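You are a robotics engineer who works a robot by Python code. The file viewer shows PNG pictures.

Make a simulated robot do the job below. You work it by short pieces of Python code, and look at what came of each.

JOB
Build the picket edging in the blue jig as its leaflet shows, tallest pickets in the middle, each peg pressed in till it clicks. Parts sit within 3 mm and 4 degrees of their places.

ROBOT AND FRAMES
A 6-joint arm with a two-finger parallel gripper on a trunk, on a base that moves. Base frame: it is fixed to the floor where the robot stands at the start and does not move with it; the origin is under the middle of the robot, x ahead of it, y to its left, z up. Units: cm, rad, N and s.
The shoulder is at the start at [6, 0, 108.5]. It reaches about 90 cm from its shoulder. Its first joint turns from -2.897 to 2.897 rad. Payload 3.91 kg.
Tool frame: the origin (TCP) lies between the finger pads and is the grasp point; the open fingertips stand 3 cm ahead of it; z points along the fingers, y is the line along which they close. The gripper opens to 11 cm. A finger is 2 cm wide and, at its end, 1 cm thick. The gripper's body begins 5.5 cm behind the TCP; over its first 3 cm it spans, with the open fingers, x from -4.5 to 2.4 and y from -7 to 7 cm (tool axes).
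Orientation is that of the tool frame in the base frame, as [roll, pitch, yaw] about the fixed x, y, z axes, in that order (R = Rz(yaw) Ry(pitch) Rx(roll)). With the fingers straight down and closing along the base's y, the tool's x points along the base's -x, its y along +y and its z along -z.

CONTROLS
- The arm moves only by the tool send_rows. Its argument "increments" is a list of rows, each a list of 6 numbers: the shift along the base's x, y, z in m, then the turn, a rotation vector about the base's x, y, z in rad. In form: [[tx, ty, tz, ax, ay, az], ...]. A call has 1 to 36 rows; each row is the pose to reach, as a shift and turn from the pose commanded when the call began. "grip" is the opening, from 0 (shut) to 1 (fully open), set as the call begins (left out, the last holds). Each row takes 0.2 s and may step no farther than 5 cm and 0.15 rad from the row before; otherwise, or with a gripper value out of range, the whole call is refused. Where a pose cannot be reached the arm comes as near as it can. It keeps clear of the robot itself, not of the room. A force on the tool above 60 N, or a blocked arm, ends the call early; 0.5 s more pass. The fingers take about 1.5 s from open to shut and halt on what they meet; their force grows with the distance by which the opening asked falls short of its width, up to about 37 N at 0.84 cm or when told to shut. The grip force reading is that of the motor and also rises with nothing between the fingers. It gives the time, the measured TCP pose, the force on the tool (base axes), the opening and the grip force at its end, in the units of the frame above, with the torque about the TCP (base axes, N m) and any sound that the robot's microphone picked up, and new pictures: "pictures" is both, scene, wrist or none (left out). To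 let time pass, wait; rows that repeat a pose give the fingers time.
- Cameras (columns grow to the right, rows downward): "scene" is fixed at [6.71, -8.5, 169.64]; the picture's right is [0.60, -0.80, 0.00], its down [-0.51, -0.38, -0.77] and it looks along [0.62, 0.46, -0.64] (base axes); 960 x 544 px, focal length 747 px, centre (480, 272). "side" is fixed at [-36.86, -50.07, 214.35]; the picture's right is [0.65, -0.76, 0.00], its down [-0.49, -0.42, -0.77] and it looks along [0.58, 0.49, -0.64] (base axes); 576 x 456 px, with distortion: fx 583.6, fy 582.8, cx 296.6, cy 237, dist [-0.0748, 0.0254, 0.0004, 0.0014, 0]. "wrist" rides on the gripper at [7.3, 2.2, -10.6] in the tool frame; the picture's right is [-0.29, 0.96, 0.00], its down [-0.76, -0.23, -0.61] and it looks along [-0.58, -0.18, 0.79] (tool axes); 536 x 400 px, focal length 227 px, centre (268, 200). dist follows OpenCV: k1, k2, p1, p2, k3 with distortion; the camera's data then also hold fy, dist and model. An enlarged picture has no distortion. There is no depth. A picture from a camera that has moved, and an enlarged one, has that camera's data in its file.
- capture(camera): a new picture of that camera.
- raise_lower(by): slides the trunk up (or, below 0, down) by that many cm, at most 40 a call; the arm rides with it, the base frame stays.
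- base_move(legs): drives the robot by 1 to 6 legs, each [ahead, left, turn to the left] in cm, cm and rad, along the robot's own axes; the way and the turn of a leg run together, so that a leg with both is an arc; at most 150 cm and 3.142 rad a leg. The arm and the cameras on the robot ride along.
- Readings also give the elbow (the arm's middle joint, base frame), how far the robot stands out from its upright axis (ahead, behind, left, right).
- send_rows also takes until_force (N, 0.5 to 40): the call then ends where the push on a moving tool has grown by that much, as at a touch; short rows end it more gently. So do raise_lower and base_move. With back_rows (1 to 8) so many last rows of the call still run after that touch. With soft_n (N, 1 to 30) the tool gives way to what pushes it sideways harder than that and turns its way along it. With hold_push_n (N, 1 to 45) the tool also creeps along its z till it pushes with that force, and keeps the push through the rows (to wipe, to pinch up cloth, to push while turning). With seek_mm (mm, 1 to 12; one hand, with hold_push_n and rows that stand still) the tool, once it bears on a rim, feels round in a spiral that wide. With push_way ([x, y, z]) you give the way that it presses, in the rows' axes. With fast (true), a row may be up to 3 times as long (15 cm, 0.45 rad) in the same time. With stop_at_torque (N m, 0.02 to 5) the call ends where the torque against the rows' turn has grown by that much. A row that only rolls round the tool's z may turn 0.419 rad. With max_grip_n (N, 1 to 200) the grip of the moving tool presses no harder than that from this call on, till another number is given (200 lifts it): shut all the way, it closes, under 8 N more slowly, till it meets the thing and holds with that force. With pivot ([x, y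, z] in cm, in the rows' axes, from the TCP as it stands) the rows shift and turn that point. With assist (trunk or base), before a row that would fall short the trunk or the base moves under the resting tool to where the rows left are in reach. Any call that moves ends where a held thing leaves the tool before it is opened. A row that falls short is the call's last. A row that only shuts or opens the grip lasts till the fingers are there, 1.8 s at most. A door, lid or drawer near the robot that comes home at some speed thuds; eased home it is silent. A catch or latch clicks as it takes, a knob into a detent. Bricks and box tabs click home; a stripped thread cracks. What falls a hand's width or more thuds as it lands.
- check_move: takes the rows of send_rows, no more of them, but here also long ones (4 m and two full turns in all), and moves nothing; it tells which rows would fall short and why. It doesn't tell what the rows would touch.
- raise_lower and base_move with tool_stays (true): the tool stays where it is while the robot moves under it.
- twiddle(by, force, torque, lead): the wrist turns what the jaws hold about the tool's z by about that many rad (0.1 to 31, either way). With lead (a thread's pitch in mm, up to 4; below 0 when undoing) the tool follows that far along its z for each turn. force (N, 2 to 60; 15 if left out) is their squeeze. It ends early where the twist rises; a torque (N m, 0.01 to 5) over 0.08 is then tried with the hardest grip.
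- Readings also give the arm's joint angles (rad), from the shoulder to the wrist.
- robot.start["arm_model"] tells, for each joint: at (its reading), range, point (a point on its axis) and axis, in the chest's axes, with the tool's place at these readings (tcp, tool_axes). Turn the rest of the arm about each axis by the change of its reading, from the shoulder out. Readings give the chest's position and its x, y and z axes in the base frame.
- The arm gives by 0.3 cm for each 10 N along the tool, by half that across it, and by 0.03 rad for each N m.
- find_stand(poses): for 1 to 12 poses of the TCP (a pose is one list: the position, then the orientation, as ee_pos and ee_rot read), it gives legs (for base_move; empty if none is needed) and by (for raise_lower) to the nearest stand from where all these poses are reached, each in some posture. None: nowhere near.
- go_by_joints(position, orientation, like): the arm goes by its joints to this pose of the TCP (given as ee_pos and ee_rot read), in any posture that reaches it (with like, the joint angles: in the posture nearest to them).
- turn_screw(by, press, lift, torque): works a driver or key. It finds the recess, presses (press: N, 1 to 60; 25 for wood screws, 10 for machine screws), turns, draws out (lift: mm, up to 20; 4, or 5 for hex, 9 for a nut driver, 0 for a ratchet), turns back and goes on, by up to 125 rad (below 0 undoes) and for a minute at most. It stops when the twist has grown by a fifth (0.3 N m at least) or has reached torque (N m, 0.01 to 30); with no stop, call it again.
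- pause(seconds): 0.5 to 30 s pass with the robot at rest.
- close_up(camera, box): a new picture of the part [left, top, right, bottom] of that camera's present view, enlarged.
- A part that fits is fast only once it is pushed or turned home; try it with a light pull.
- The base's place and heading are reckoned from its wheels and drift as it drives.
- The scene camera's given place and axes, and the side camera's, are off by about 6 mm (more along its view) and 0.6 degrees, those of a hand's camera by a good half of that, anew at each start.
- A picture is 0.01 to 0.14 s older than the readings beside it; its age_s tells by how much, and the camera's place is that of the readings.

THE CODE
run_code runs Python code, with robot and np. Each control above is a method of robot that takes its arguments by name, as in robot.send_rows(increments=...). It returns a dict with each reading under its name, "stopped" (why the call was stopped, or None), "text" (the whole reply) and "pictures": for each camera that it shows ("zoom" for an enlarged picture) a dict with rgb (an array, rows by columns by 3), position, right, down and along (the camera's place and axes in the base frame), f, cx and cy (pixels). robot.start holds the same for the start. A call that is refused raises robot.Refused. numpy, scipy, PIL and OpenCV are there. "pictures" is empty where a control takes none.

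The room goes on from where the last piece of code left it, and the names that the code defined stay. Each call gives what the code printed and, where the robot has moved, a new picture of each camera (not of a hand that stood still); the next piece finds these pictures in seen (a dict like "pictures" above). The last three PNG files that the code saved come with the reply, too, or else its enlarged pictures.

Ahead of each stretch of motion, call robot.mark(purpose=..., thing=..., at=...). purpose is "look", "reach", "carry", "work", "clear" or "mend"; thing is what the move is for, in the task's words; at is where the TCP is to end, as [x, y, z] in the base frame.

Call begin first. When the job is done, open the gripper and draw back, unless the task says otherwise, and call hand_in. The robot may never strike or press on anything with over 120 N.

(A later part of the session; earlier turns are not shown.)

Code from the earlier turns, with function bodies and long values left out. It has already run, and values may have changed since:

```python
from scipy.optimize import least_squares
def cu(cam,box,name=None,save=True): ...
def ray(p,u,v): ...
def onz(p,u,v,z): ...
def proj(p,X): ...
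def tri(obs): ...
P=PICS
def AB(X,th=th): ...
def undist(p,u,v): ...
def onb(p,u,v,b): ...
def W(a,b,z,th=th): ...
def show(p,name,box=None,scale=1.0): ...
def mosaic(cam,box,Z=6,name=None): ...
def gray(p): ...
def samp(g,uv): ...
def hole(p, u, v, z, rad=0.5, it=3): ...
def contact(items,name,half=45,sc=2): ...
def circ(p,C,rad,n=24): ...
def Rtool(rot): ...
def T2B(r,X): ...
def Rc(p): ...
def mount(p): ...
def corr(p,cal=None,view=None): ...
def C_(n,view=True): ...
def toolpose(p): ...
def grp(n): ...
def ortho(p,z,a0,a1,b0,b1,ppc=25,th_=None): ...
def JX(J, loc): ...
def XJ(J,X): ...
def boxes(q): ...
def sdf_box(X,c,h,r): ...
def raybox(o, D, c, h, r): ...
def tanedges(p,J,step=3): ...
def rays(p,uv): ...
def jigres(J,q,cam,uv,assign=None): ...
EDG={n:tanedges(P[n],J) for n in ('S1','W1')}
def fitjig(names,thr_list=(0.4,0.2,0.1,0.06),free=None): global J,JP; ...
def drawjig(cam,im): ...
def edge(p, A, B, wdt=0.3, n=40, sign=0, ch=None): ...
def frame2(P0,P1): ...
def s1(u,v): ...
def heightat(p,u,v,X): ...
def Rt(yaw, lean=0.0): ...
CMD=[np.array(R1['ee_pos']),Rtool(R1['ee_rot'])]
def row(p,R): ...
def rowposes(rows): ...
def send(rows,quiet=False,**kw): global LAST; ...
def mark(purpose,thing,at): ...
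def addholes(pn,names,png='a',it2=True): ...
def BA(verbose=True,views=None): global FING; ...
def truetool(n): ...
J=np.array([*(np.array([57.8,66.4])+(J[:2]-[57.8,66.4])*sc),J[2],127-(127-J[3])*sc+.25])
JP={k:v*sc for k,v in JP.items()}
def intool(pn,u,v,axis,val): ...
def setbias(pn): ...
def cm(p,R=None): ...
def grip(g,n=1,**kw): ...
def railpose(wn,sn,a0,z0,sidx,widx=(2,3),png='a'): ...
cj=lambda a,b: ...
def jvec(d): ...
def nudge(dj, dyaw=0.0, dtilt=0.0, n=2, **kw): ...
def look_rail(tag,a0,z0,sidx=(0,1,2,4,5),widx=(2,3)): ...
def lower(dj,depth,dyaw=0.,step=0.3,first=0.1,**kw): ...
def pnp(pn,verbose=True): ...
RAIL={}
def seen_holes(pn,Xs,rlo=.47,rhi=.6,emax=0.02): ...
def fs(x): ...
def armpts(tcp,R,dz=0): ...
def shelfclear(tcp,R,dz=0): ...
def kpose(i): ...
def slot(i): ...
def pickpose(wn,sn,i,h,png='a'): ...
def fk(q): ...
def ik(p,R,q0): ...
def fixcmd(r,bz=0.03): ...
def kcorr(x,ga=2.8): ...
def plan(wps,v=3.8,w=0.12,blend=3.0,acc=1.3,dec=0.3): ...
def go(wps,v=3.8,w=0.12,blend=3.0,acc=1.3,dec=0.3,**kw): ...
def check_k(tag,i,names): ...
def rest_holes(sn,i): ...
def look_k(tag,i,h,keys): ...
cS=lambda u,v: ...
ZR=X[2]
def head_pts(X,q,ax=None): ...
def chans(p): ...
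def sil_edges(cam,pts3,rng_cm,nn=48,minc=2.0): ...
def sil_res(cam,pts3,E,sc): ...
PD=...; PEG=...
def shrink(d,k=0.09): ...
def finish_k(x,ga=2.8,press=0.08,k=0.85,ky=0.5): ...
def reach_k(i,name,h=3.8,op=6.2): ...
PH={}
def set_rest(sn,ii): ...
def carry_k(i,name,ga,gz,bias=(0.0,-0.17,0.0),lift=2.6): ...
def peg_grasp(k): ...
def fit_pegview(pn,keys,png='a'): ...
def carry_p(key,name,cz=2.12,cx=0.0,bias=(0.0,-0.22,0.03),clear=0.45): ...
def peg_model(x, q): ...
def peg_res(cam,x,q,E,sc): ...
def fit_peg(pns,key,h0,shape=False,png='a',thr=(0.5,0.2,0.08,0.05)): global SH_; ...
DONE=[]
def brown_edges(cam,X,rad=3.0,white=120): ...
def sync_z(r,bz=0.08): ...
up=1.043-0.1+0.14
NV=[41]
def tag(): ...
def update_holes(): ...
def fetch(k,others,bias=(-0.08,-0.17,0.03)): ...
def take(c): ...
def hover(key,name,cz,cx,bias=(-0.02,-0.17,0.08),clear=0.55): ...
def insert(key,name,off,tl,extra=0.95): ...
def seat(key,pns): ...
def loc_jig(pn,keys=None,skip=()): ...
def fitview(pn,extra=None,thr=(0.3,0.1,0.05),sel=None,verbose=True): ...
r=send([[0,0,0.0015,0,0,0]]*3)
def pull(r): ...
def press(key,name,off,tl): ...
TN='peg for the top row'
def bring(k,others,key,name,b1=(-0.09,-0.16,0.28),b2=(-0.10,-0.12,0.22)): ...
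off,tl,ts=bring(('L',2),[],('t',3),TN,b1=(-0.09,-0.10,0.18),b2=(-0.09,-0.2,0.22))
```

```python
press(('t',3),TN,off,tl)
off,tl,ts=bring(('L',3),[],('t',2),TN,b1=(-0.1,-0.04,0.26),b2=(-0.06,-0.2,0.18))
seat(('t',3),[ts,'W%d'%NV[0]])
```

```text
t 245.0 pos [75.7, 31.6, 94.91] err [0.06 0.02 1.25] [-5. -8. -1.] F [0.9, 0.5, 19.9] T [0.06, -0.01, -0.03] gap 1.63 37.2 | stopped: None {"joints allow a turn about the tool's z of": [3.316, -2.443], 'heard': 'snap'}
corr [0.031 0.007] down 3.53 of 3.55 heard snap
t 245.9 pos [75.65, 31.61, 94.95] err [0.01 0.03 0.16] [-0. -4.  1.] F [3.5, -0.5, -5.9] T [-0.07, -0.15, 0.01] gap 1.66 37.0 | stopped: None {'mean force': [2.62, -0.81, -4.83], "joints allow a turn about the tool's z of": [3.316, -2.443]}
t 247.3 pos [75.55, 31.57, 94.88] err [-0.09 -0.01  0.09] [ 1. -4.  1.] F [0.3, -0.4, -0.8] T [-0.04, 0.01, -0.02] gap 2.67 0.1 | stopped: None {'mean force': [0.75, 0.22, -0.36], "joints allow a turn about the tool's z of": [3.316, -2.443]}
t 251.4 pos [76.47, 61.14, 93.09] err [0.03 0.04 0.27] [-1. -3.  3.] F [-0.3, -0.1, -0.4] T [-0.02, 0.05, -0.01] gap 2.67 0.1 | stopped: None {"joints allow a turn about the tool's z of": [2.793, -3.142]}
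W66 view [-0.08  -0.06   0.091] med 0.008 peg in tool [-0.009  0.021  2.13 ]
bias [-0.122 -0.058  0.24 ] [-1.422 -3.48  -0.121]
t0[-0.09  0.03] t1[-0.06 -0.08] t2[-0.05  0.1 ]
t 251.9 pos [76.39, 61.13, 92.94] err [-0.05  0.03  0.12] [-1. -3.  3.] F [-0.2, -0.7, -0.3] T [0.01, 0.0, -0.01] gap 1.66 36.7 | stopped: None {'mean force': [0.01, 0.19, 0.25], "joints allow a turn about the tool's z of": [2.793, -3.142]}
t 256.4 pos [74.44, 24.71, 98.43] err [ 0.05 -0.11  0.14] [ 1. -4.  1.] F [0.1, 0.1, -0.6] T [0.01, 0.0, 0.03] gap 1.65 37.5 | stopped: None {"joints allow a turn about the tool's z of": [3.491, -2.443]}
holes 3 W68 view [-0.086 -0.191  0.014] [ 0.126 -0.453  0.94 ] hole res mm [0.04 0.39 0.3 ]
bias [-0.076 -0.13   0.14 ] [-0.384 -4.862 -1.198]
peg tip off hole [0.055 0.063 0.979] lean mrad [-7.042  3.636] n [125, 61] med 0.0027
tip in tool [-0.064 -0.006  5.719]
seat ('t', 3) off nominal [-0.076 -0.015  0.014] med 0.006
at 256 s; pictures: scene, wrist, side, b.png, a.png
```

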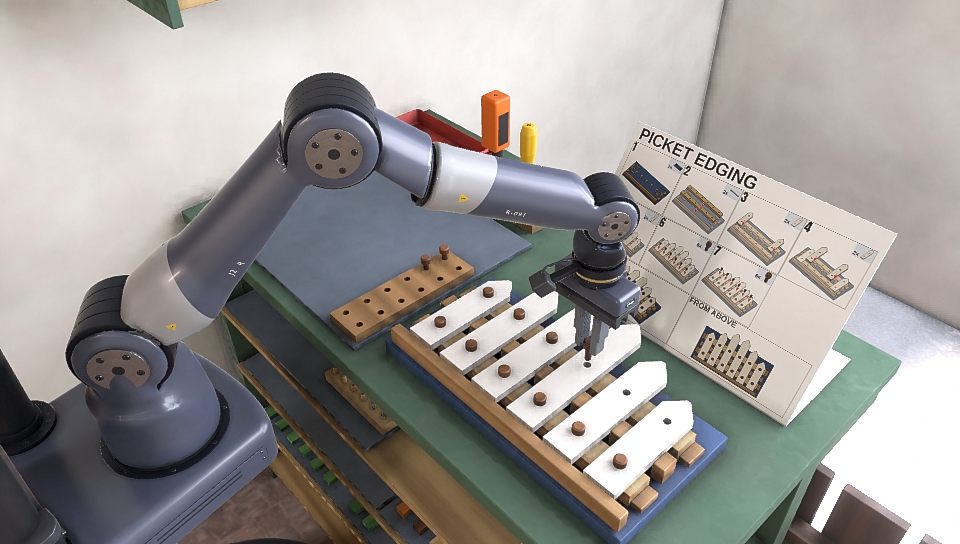

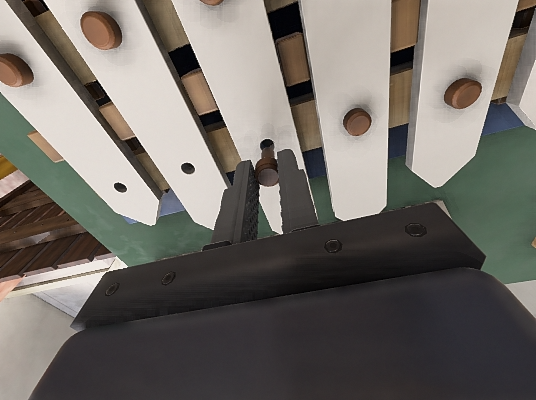

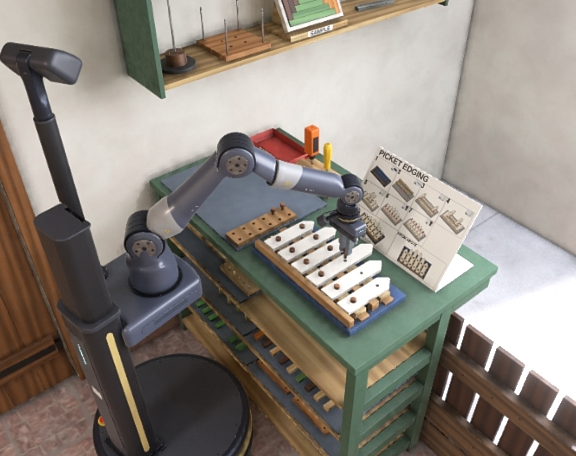

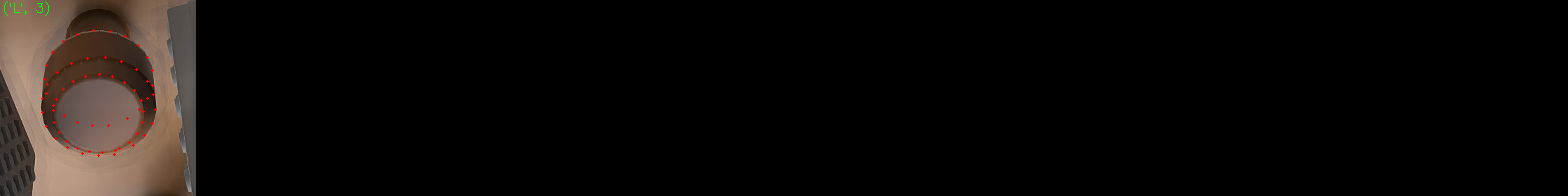

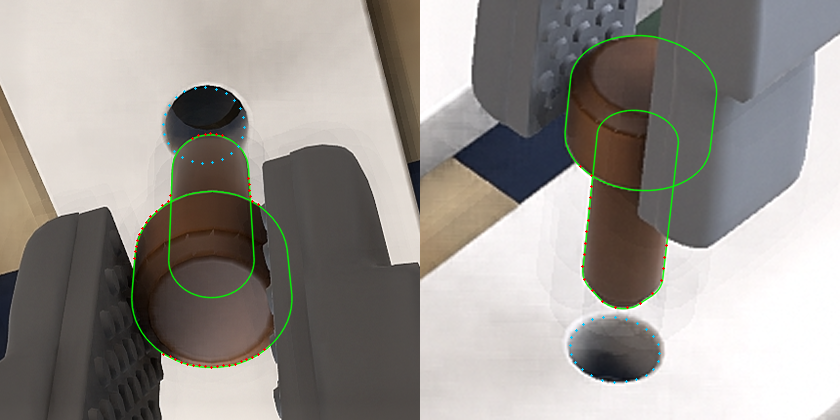

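```python
for i in range(3): RAIL['t',i]=RAIL['t',i]+jvec([-0.05,0,0])
press(('t',2),TN,off,tl)
off,tl,ts=bring(('L',4),[],('t',1),TN,b1=(-0.11,-0.05,0.22),b2=(-0.07,-0.15,0.14))
seat(('t',2),[ts,'W%d'%NV[0]])
```

```text
t 259.5 pos [74.43, 24.66, 94.82] err [ 0.07 -0.08  1.26] [-4. -9.  0.] F [-0.2, 1.8, 19.6] T [0.11, 0.03, -0.01] gap 1.64 36.8 | stopped: None {"joints allow a turn about the tool's z of": [3.491, -2.443], 'heard': 'snap'}
corr [-0.015 -0.079] down 3.61 of 3.65 heard snap
t 260.4 pos [74.42, 24.67, 94.83] err [ 0.06 -0.07  0.15] [-4. -9.  0.] F [3.2, -0.8, -2.0] T [-0.06, -0.16, 0.03] gap 1.65 37.1 | stopped: None {'mean force': [2.36, -0.91, -1.93], "joints allow a turn about the tool's z of": [3.491, -2.443]}
t 261.1 pos [74.26, 24.69, 94.9] err [-0.1  -0.05  0.22] [ 5. -1. -1.] F [0.6, -0.4, -0.4] T [0.03, 0.02, -0.02] gap 2.65 0.1 | stopped: None {'mean force': [0.66, -0.08, -0.52], "joints allow a turn about the tool's z of": [3.491, -2.443]}
t 265.5 pos [80.63, 60.33, 93.05] err [ 0.04 -0.01  0.19] [ 2. -2.  4.] F [-0.1, 0.1, 0.1] T [-0.02, 0.01, -0.02] gap 2.65 0.1 | stopped: None {"joints allow a turn about the tool's z of": [2.793, -2.967]}
W69 view [-0.097 -0.048  0.002] med 0.009 peg in tool [ 0.013 -0.118  2.194]
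bias [-0.082  0.06   0.265] [ 0.556 -2.138 -0.961]
t0[-0.05  0.04] t1[-0.02 -0.07]
t 266.4 pos [80.54, 60.29, 93.21] err [-0.03  0.03  0.35] [ 2. -2.  4.] F [1.4, 0.4, 1.4] T [0.05, -0.01, -0.01] gap 1.65 37.1 | stopped: None {'mean force': [-0.03, 0.7, 1.73], "joints allow a turn about the tool's z of": [2.793, -2.967]}
t 271.2 pos [73.2, 17.78, 98.57] err [0.1  0.05 0.17] [ 4. -1.  2.] F [0.7, 0.0, 0.8] T [0.0, 0.04, 0.01] gap 1.65 36.8 | stopped: None {"joints allow a turn about the tool's z of": [3.665, -2.269]}
holes 2 W71 view [-0.096 -0.19  -0.065] [-0.377  0.365 -0.653] hole res mm [0.01 0.33]
bias [-0.013 -0.12   0.131] [ 1.626 -1.658 -1.729]
peg tip off hole [0.02  0.03  0.955] lean mrad [-8.65  12.354] n [152, 66] med 0.004
tip in tool [ 0.051 -0.02   5.839]
seat ('t', 2) off nominal [ 0.    -0.062  0.087] med 0.011
at 271 s; pictures: scene, wrist, side, b.png, a.png
```

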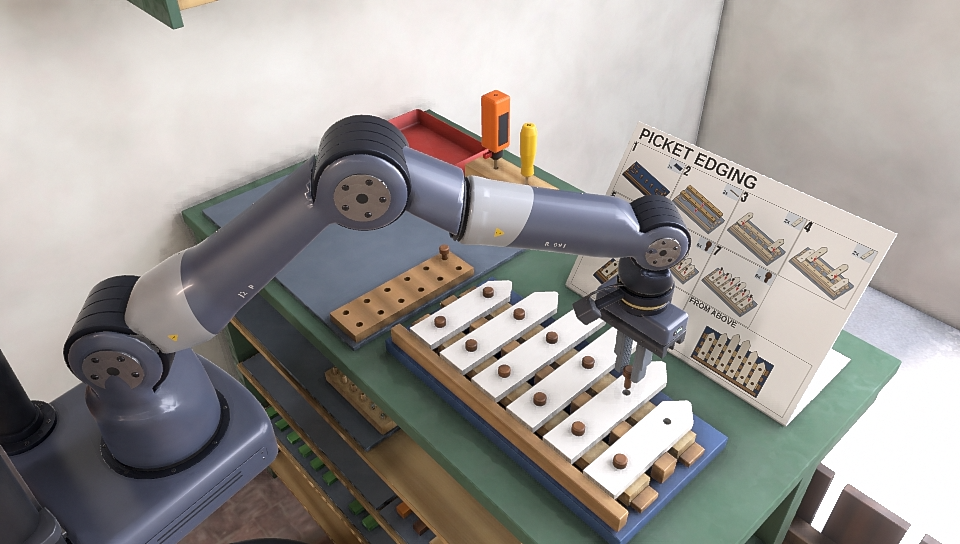

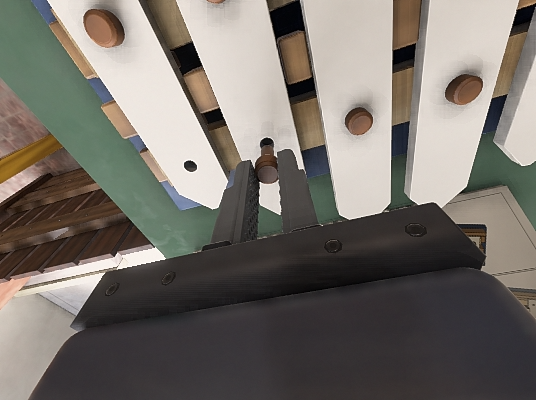

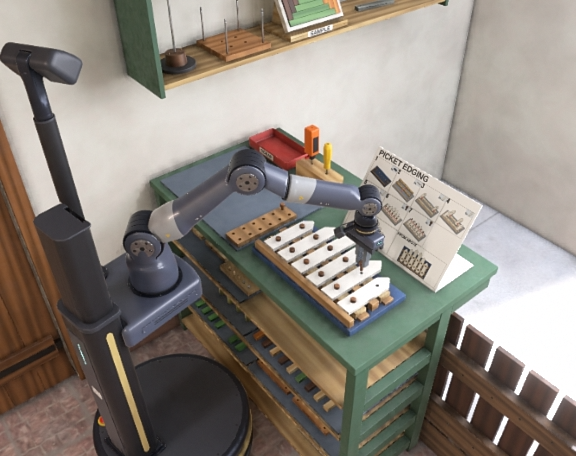

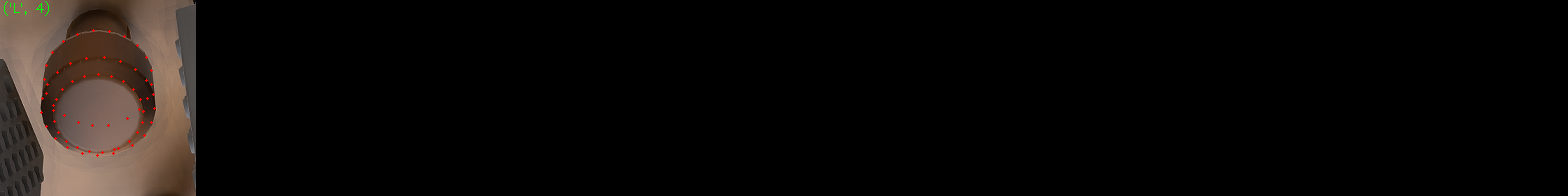

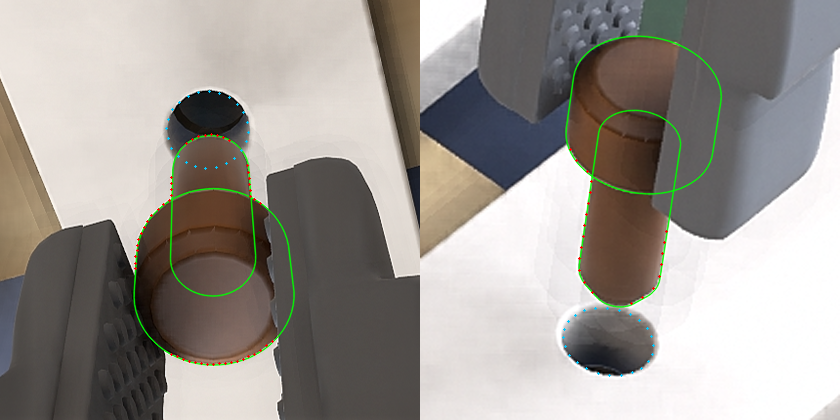

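```python
press(('t',1),TN,off,tl)
off,tl,ts=bring(('L',5),[],('t',0),TN,b1=(-0.08,-0.01,0.22),b2=(-0.02,-0.13,0.12))
seat(('t',1),[ts,'W%d'%NV[0]])
```

```text
t 274.5 pos [73.22, 17.74, 94.71] err [0.12 0.02 1.02] [-1. -6.  0.] F [-1.9, 1.0, 19.6] T [0.08, 0.07, 0.02] gap 1.63 36.9 | stopped: None {"joints allow a turn about the tool's z of": [3.665, -2.269], 'heard': 'snap'}
corr [ 0.001 -0.003] down 3.86 of 3.63 heard snap
t 275.4 pos [73.24, 17.73, 94.75] err [ 0.14  0.01 -0.05] [1. 1. 2.] F [-0.3, -1.0, -4.6] T [-0.01, 0.01, -0.01] gap 1.63 37.0 | stopped: None {'mean force': [0.49, -0.13, -3.62], "joints allow a turn about the tool's z of": [3.665, -2.269]}
t 276.9 pos [73.12, 17.7, 94.77] err [ 0.02 -0.02 -0.03] [1. 1. 2.] F [-1.0, -0.6, 0.0] T [0.04, -0.03, -0.01] gap 2.63 0.0 | stopped: None {'mean force': [-0.29, -0.22, -0.56], "joints allow a turn about the tool's z of": [3.665, -2.269]}
t 281.7 pos [84.62, 59.49, 93.15] err [-0.07 -0.03  0.29] [0. 4. 4.] F [-0.1, -0.4, 0.3] T [0.0, -0.03, 0.04] gap 2.63 0.1 | stopped: None {"joints allow a turn about the tool's z of": [2.793, -2.967]}
W72 view [-0.061 -0.118  0.027] med 0.005 peg in tool [-0.046  0.055  2.1  ]
bias [-0.135 -0.058  0.17 ] [0.005 1.17  1.099]
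t0[-0.05  0.03]
t 282.6 pos [84.74, 59.5, 92.98] err [ 0.05 -0.02  0.12] [-1.  4.  4.] F [0.9, -0.7, 0.9] T [-0.01, 0.0, 0.01] gap 1.64 36.8 | stopped: None {'mean force': [0.07, -0.13, 0.22], "joints allow a turn about the tool's z of": [2.793, -2.967]}
t 287.6 pos [71.8, 10.94, 98.69] err [0.07 0.01 0.37] [1. 3. 2.] F [0.0, 0.2, -0.7] T [-0.04, 0.01, 0.02] gap 1.64 36.8 | stopped: None {"joints allow a turn about the tool's z of": [3.665, -2.269]}
holes 1 W74 view [-0.116 -0.254  0.061] [-0.556  0.417 -0.6  ] hole res mm [0.06]
bias [-0.005 -0.268  0.202] [ 1.742  1.346 -1.455]
peg tip off hole [-0.053 -0.072  1.054] lean mrad [ -7.636 -12.729] n [144, 71] med 0.005
tip in tool [0.038 0.053 5.736]
seat ('t', 1) off nominal [-0.038 -0.093  0.057] med 0.012
at 288 s; pictures: scene, wrist, side, b.png, a.png
```

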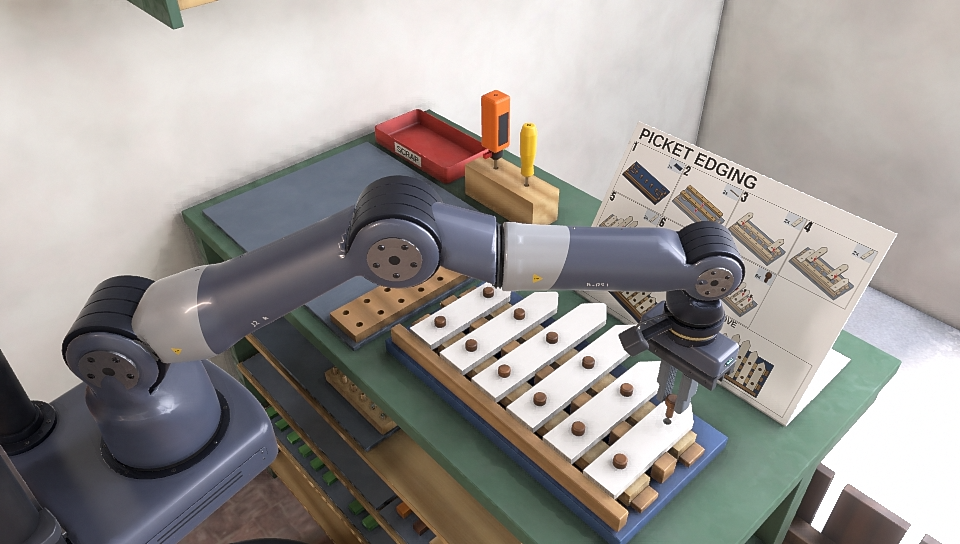

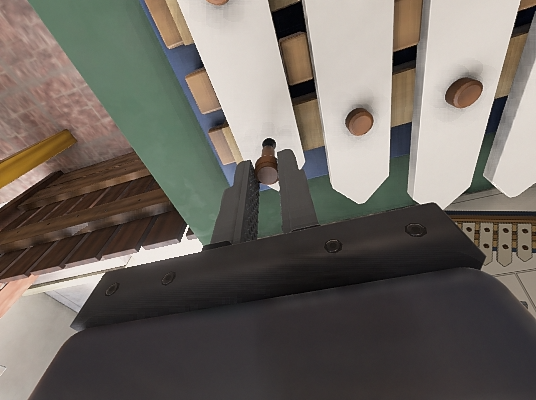

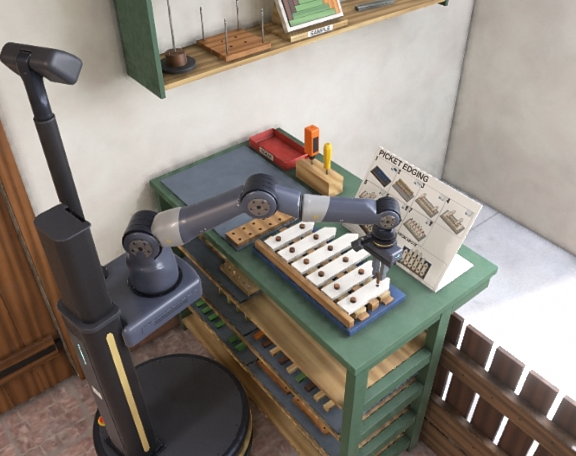

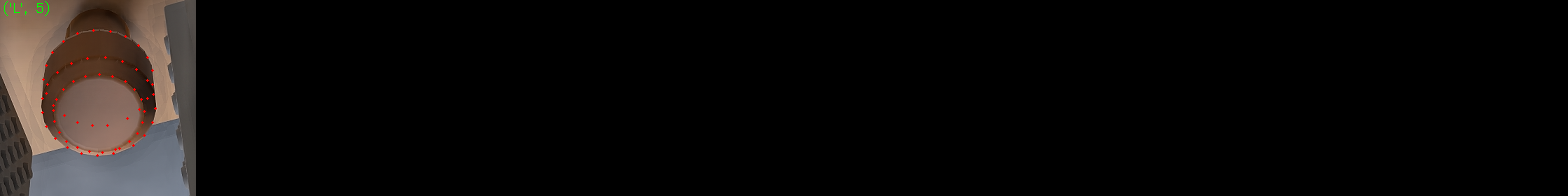

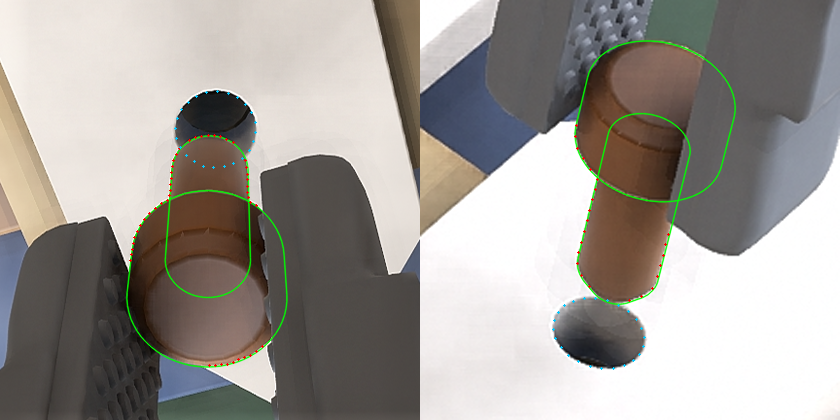

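```python
press(('t',0),TN,off,tl)
end=W(57,58,113)
mark('clear','picket edging',end)
r=grip(2.6/11)
up=CMD[0]+[0,0,6.0]
r=go([(up,None),(end,None)],blend=[(3.0,6.0)],dec=0.6,grip=1.0)
mosaic('wrist',[0,0,536,275],6,'WF');mosaic('scene',[380,265,740,544],6,'SF');mosaic('side',[240,205,420,345],6,'DF')
show(P['WF'],'a',scale=0.45);show(P['SF'],'b',scale=0.65)
```

```text
t 290.7 pos [71.71, 10.95, 94.78] err [-0.08 -0.01  1.26] [-2. -4.  0.] F [0.0, 1.4, 17.2] T [0.08, 0.01, 0.02] gap 1.64 36.6 | stopped: None {"joints allow a turn about the tool's z of": [3.665, -2.269], 'heard': 'snap'}
corr [0.057 0.038] down 3.91 of 3.72 heard snap
t 291.5 pos [71.7, 10.96, 94.79] err [-0.09 -0.    0.27] [-2. -4.  0.] F [1.4, -2.1, 0.3] T [-0.13, -0.06, 0.01] gap 1.63 37.1 | stopped: None {'mean force': [1.25, -1.95, 1.23], "joints allow a turn about the tool's z of": [3.665, -2.269]}
Traceback (most recent call last):
  File "code87", line 2, in <module>
    press(('t',0),TN,off,tl)
    ~~~~~^^^^^^^^^^^^^^^^^^^
  File "code81", line 11, in press
    f=pull(r);assert f<-0.8,'pull'
                     ^^^^^^
AssertionError: pull
at 292 s; pictures: scene, wrist, side
```

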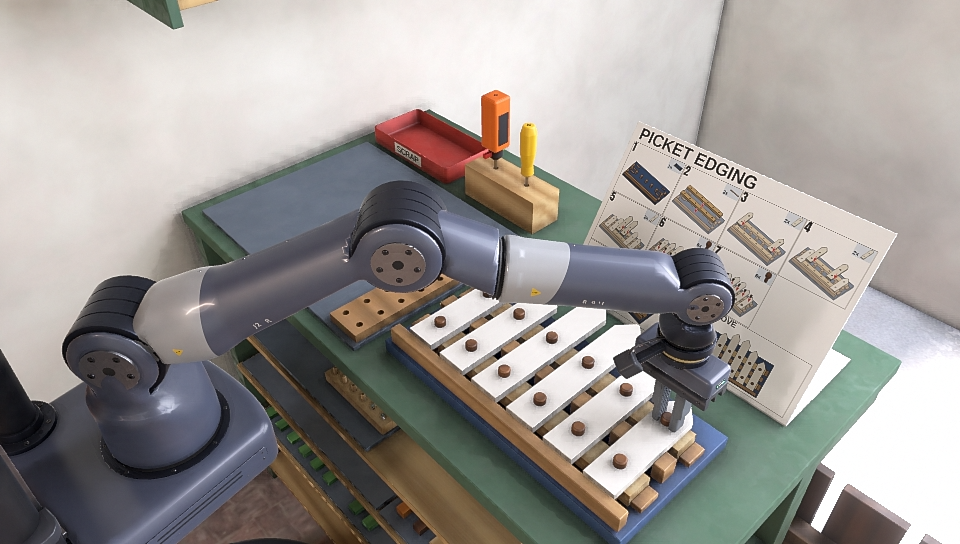

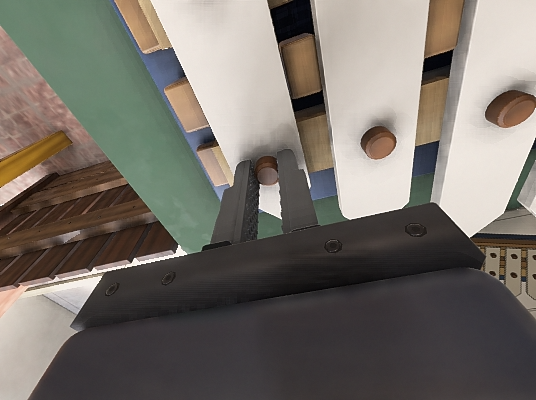

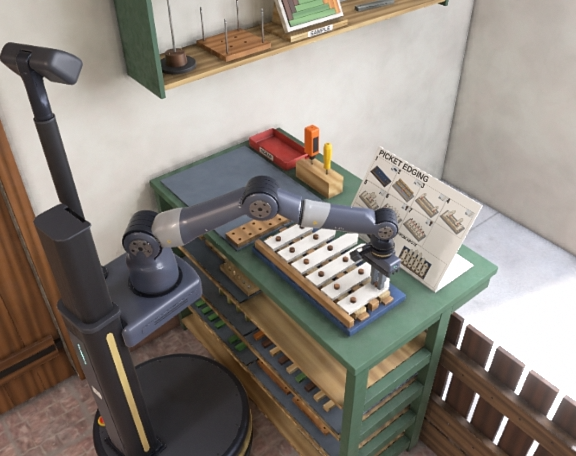

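```python
r=send([[0,0,0.0025,0,0,0]]*3)
assert r['mean force'][2]<-1.2
DONE.append(('t',0))
end=W(57,58,113)
mark('clear','picket edging',end)
r=grip(2.6/11)
up=CMD[0]+[0,0,6.0]
r=go([(up,None),(end,None)],blend=[(3.0,6.0)],dec=0.6,grip=1.0)
mosaic('wrist',[0,0,536,275],6,'WF');mosaic('scene',[380,265,740,544],6,'SF');mosaic('side',[240,205,420,345],6,'DF')
show(P['WF'],'a',scale=0.45);show(P['SF'],'b',scale=0.65)
```

```text
t 292.2 pos [71.82, 11.0, 94.79] err [0.03 0.04 0.02] [-2. -4.  0.] F [2.9, -3.2, -3.0] T [-0.15, -0.09, 0.01] gap 1.63 37.2 | stopped: None {'mean force': [2.12, -3.37, -2.62], "joints allow a turn about the tool's z of": [3.665, -2.269]}
t 293.6 pos [71.83, 11.01, 94.77] err [ 0.04  0.05 -0.  ] [-4. -3.  0.] F [-1.2, 0.0, -0.1] T [0.0, -0.01, 0.03] gap 2.63 0.1 | stopped: None {'mean force': [-0.12, -0.5, 0.01], "joints allow a turn about the tool's z of": [3.665, -2.269]}
t 297.8 pos [67.04, 45.91, 113.13] err [ 0.02 -0.15  0.13] [-2. -2.  0.] F [-0.5, -0.2, 0.2] T [0.03, -0.01, 0.0] gap 11.0 0.1 | stopped: None {"joints allow a turn about the tool's z of": [3.142, -2.618]}
Traceback (most recent call last):
  File "code88", line 10, in <module>
    mosaic('wrist',[0,0,536,275],6,'WF');mosaic('scene',[380,265,740,544],6,'SF');mosaic('side',[240,205,420,345],6,'DF')
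                                                                                  ~~~~~~^^^^^^^^^^^^^^^^^^^^^^^^^^^^^^^^^
  File "code11", line 24, in mosaic
    M[iy:iy+h,ix:ix+w_]+=(im*w0[...,None])[:h,:w_];Wt[iy:iy+h,ix:ix+w_]+=w0[:h,:w_]
    ^^^^^^^^^^^^^^^^^^^^^^^^^^^^^^^^^^^^^^^^^^^^^^
ValueError: operands could not be broadcast together with shapes (456,0,3) (456,576,3) (456,0,3)
at 298 s; pictures: scene, wrist, side, 2346_zoom.png, 2347_zoom.png, 2348_zoom.png
```

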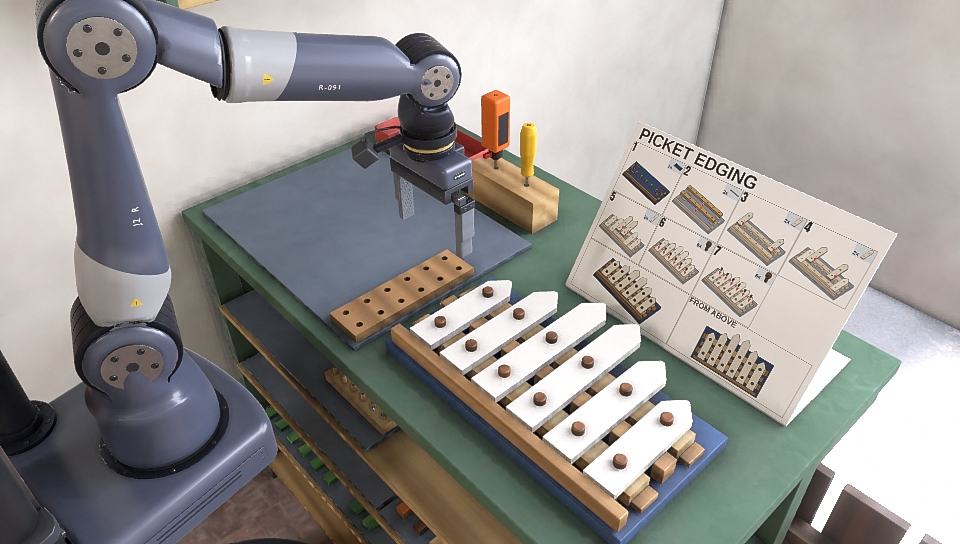

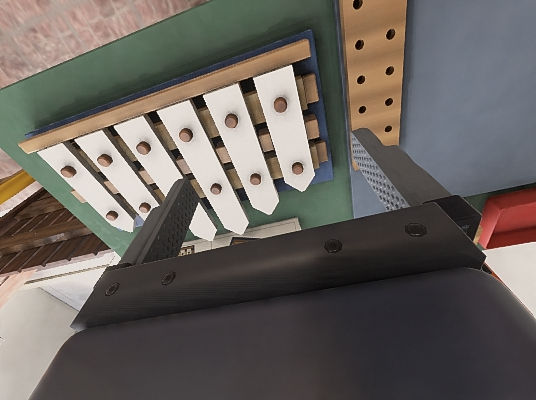

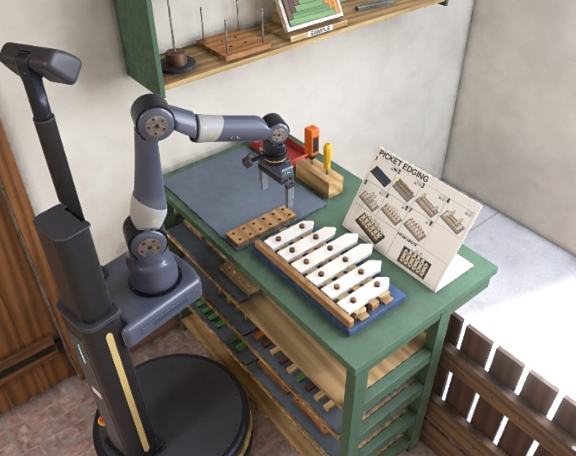

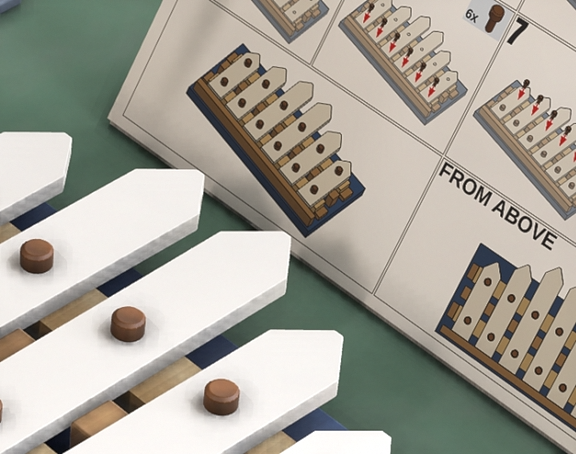

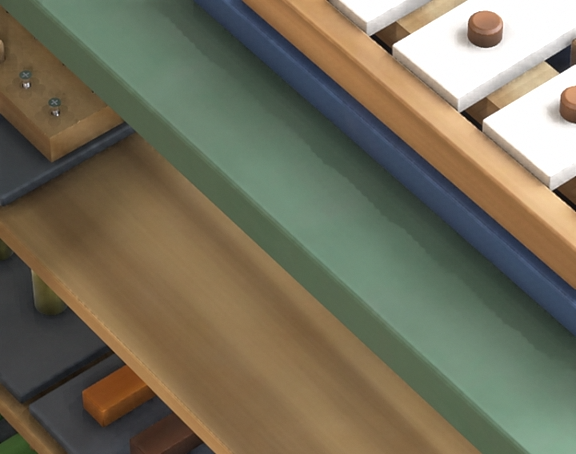

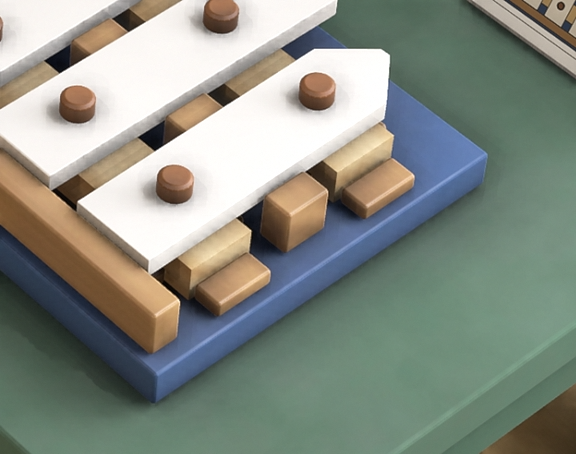

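```python
# the jig itself: still where it was?
EDG['SF']=tanedges(P['SF'],J);d=jigres(J,JP,C_('SF'),EDG['SF']);m=abs(d.min(1))<0.15;print('jig edges',m.sum(),np.median(abs(d.min(1)[m])).round(4))
# wrist view from the jig's outlines and the rack's empty holes
chans(P['WF']);EDG['WF']=tanedges(P['WF'],J,step=3)
ex=seen_holes('WF',[PEG[k]*[1,1,0]+[0,0,ZR] for k in PEG],0.48,0.62,0.015);print(len(ex))
fitview('WF',extra=ex,thr=(0.3,0.1,0.05));print()
for key in sorted(PH):
    if key in [('t',2),('t',1)]: 
        X=PH[key]+[0,0,PD['h']+0.05];cam=C_('SF');chans(P['SF']);cam=C_('SF')
        for rng in (0.2,0.08):
            E,sc=sil_edges(cam,head_pts(X,PD),rng);X[:2]=least_squares(lambda x:sil_res(cam,head_pts(np.array([*x,X[2]]),PD),E,sc),X[:2],loss='cauchy',f_scale=0.015).x
        print('scene only',key,XJ(J,X)-[5,7*(key[1]-2.5),3.4+PD['h']])
    else: seat(key,['SF','WF'])
cam=C_('SF')
for i in range(6):
    b=7*(i-2.5);jx=lambda a,bb:JX(J,[a,bb,3.4])
    e=edge(cam,jx(-8,b+2.5),jx(-1,b+2.5),0.3);print('picket',i,'left edge off (cm)',round(e[0],3),'yaw deg',round(np.degrees(e[1]),2))
show(P['SF'],'a',scale=0.65);show(P['WF'],'b',[0,0,2300,1560],0.6)
```

```text
jig edges 1528 0.0093
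7
WF view [-0.089 -0.063 -0.041] [-0.41   0.086  0.781] 
seat ('f', 0) off nominal [ 0.038 -0.064  0.027] med 0.012
seat ('f', 1) off nominal [ 0.044 -0.053  0.014] med 0.01
seat ('f', 2) off nominal [ 0.021 -0.107  0.003] med 0.01
seat ('f', 3) off nominal [ 0.068 -0.057 -0.005] med 0.012
seat ('f', 4) off nominal [ 0.062 -0.057 -0.013] med 0.009
seat ('f', 5) off nominal [-0.021 -0.049 -0.002] med 0.009
seat ('t', 0) off nominal [-0.11   0.08   0.028] med 0.013
scene only ('t', 1) [-0.035  0.04   0.05 ]
scene only ('t', 2) [0.022 0.046 0.05 ]
seat ('t', 3) off nominal [-0.066  0.067  0.002] med 0.014
seat ('t', 4) off nominal [0.026 0.071 0.004] med 0.011
seat ('t', 5) off nominal [ 0.014  0.072 -0.003] med 0.011
picket 0 left edge off (cm) -0.029 yaw deg 0.89
picket 1 left edge off (cm) -0.036 yaw deg 0.03
picket 2 left edge off (cm) -0.071 yaw deg 0.97
picket 3 left edge off (cm) -0.056 yaw deg 0.12
picket 4 left edge off (cm) -0.099 yaw deg 0.19
picket 5 left edge off (cm) -0.065 yaw deg 0.25
at 298 s; pictures: a.png, b.png
```

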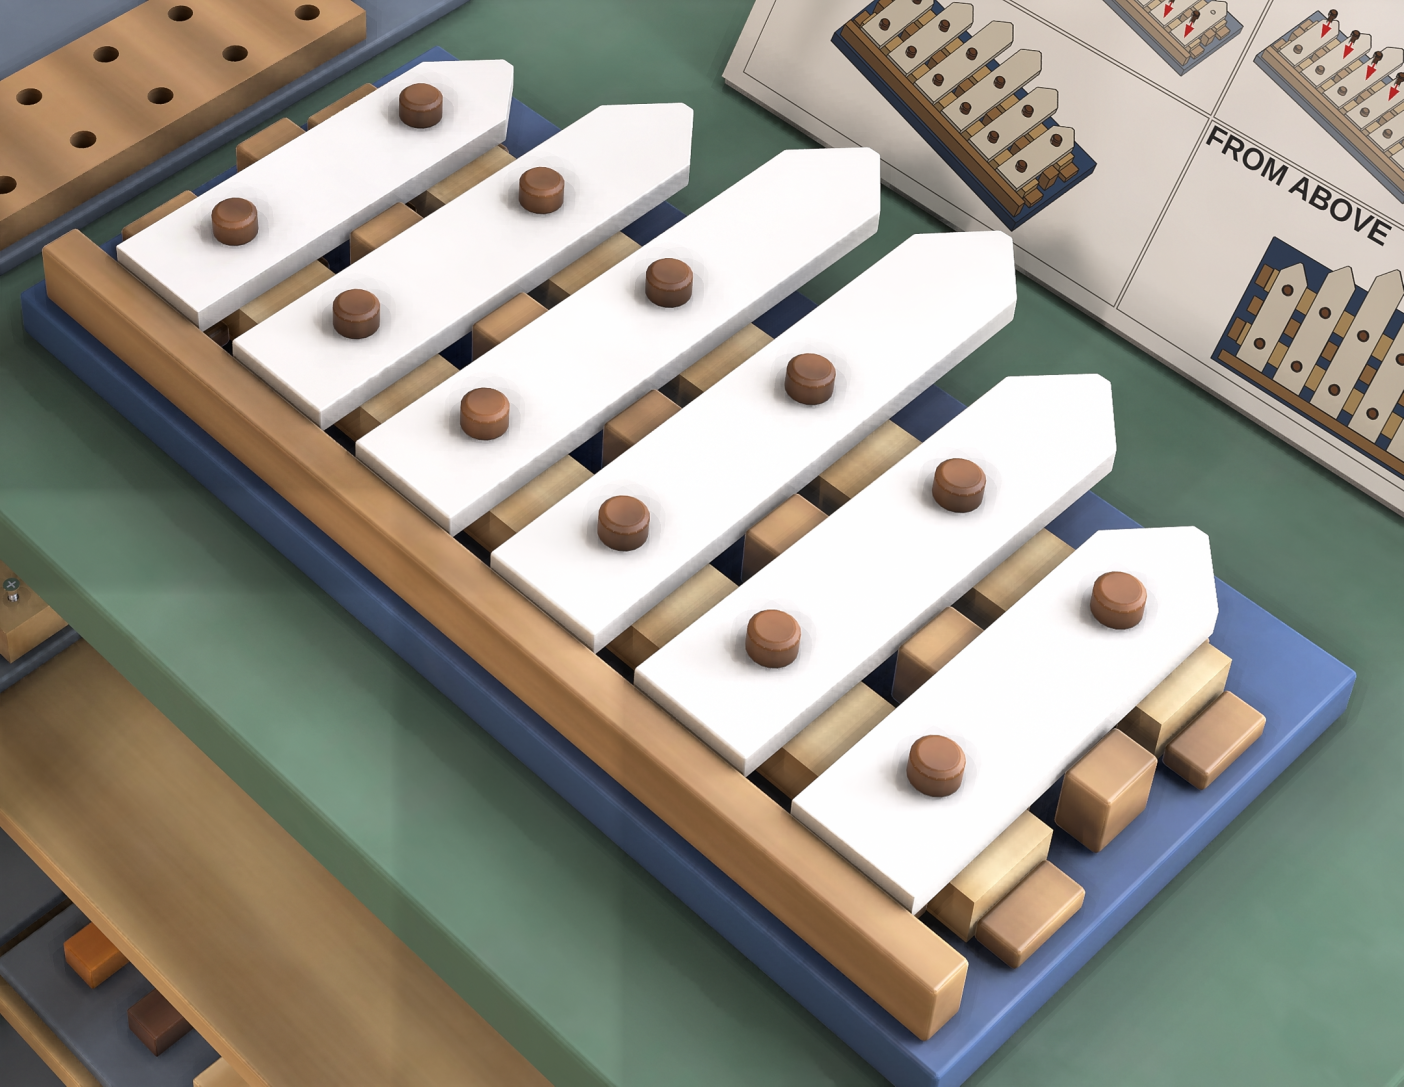

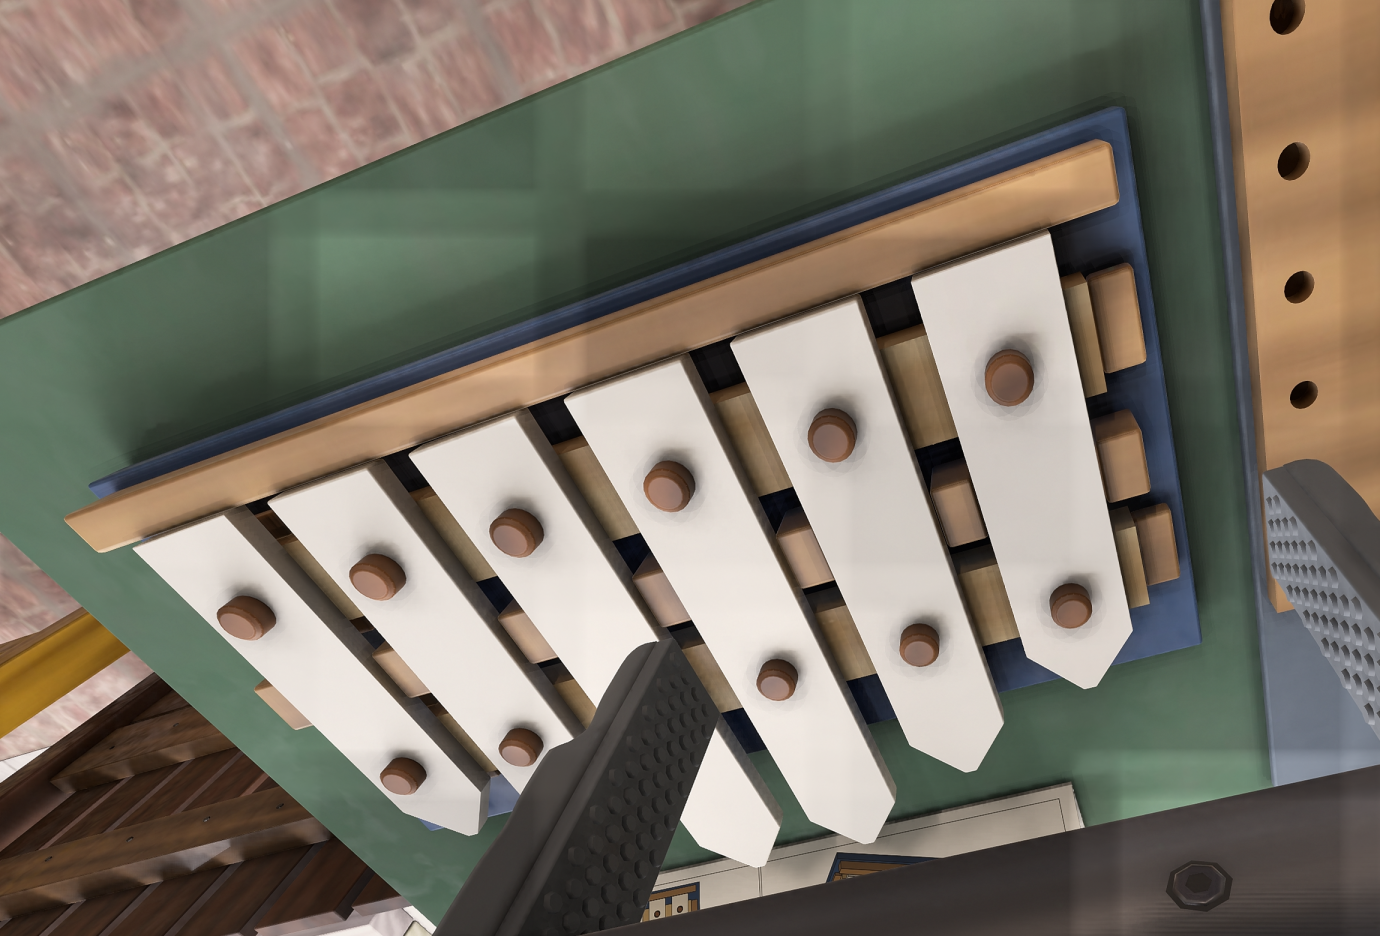

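Request:
hand_in()

```text
Handed in.
```

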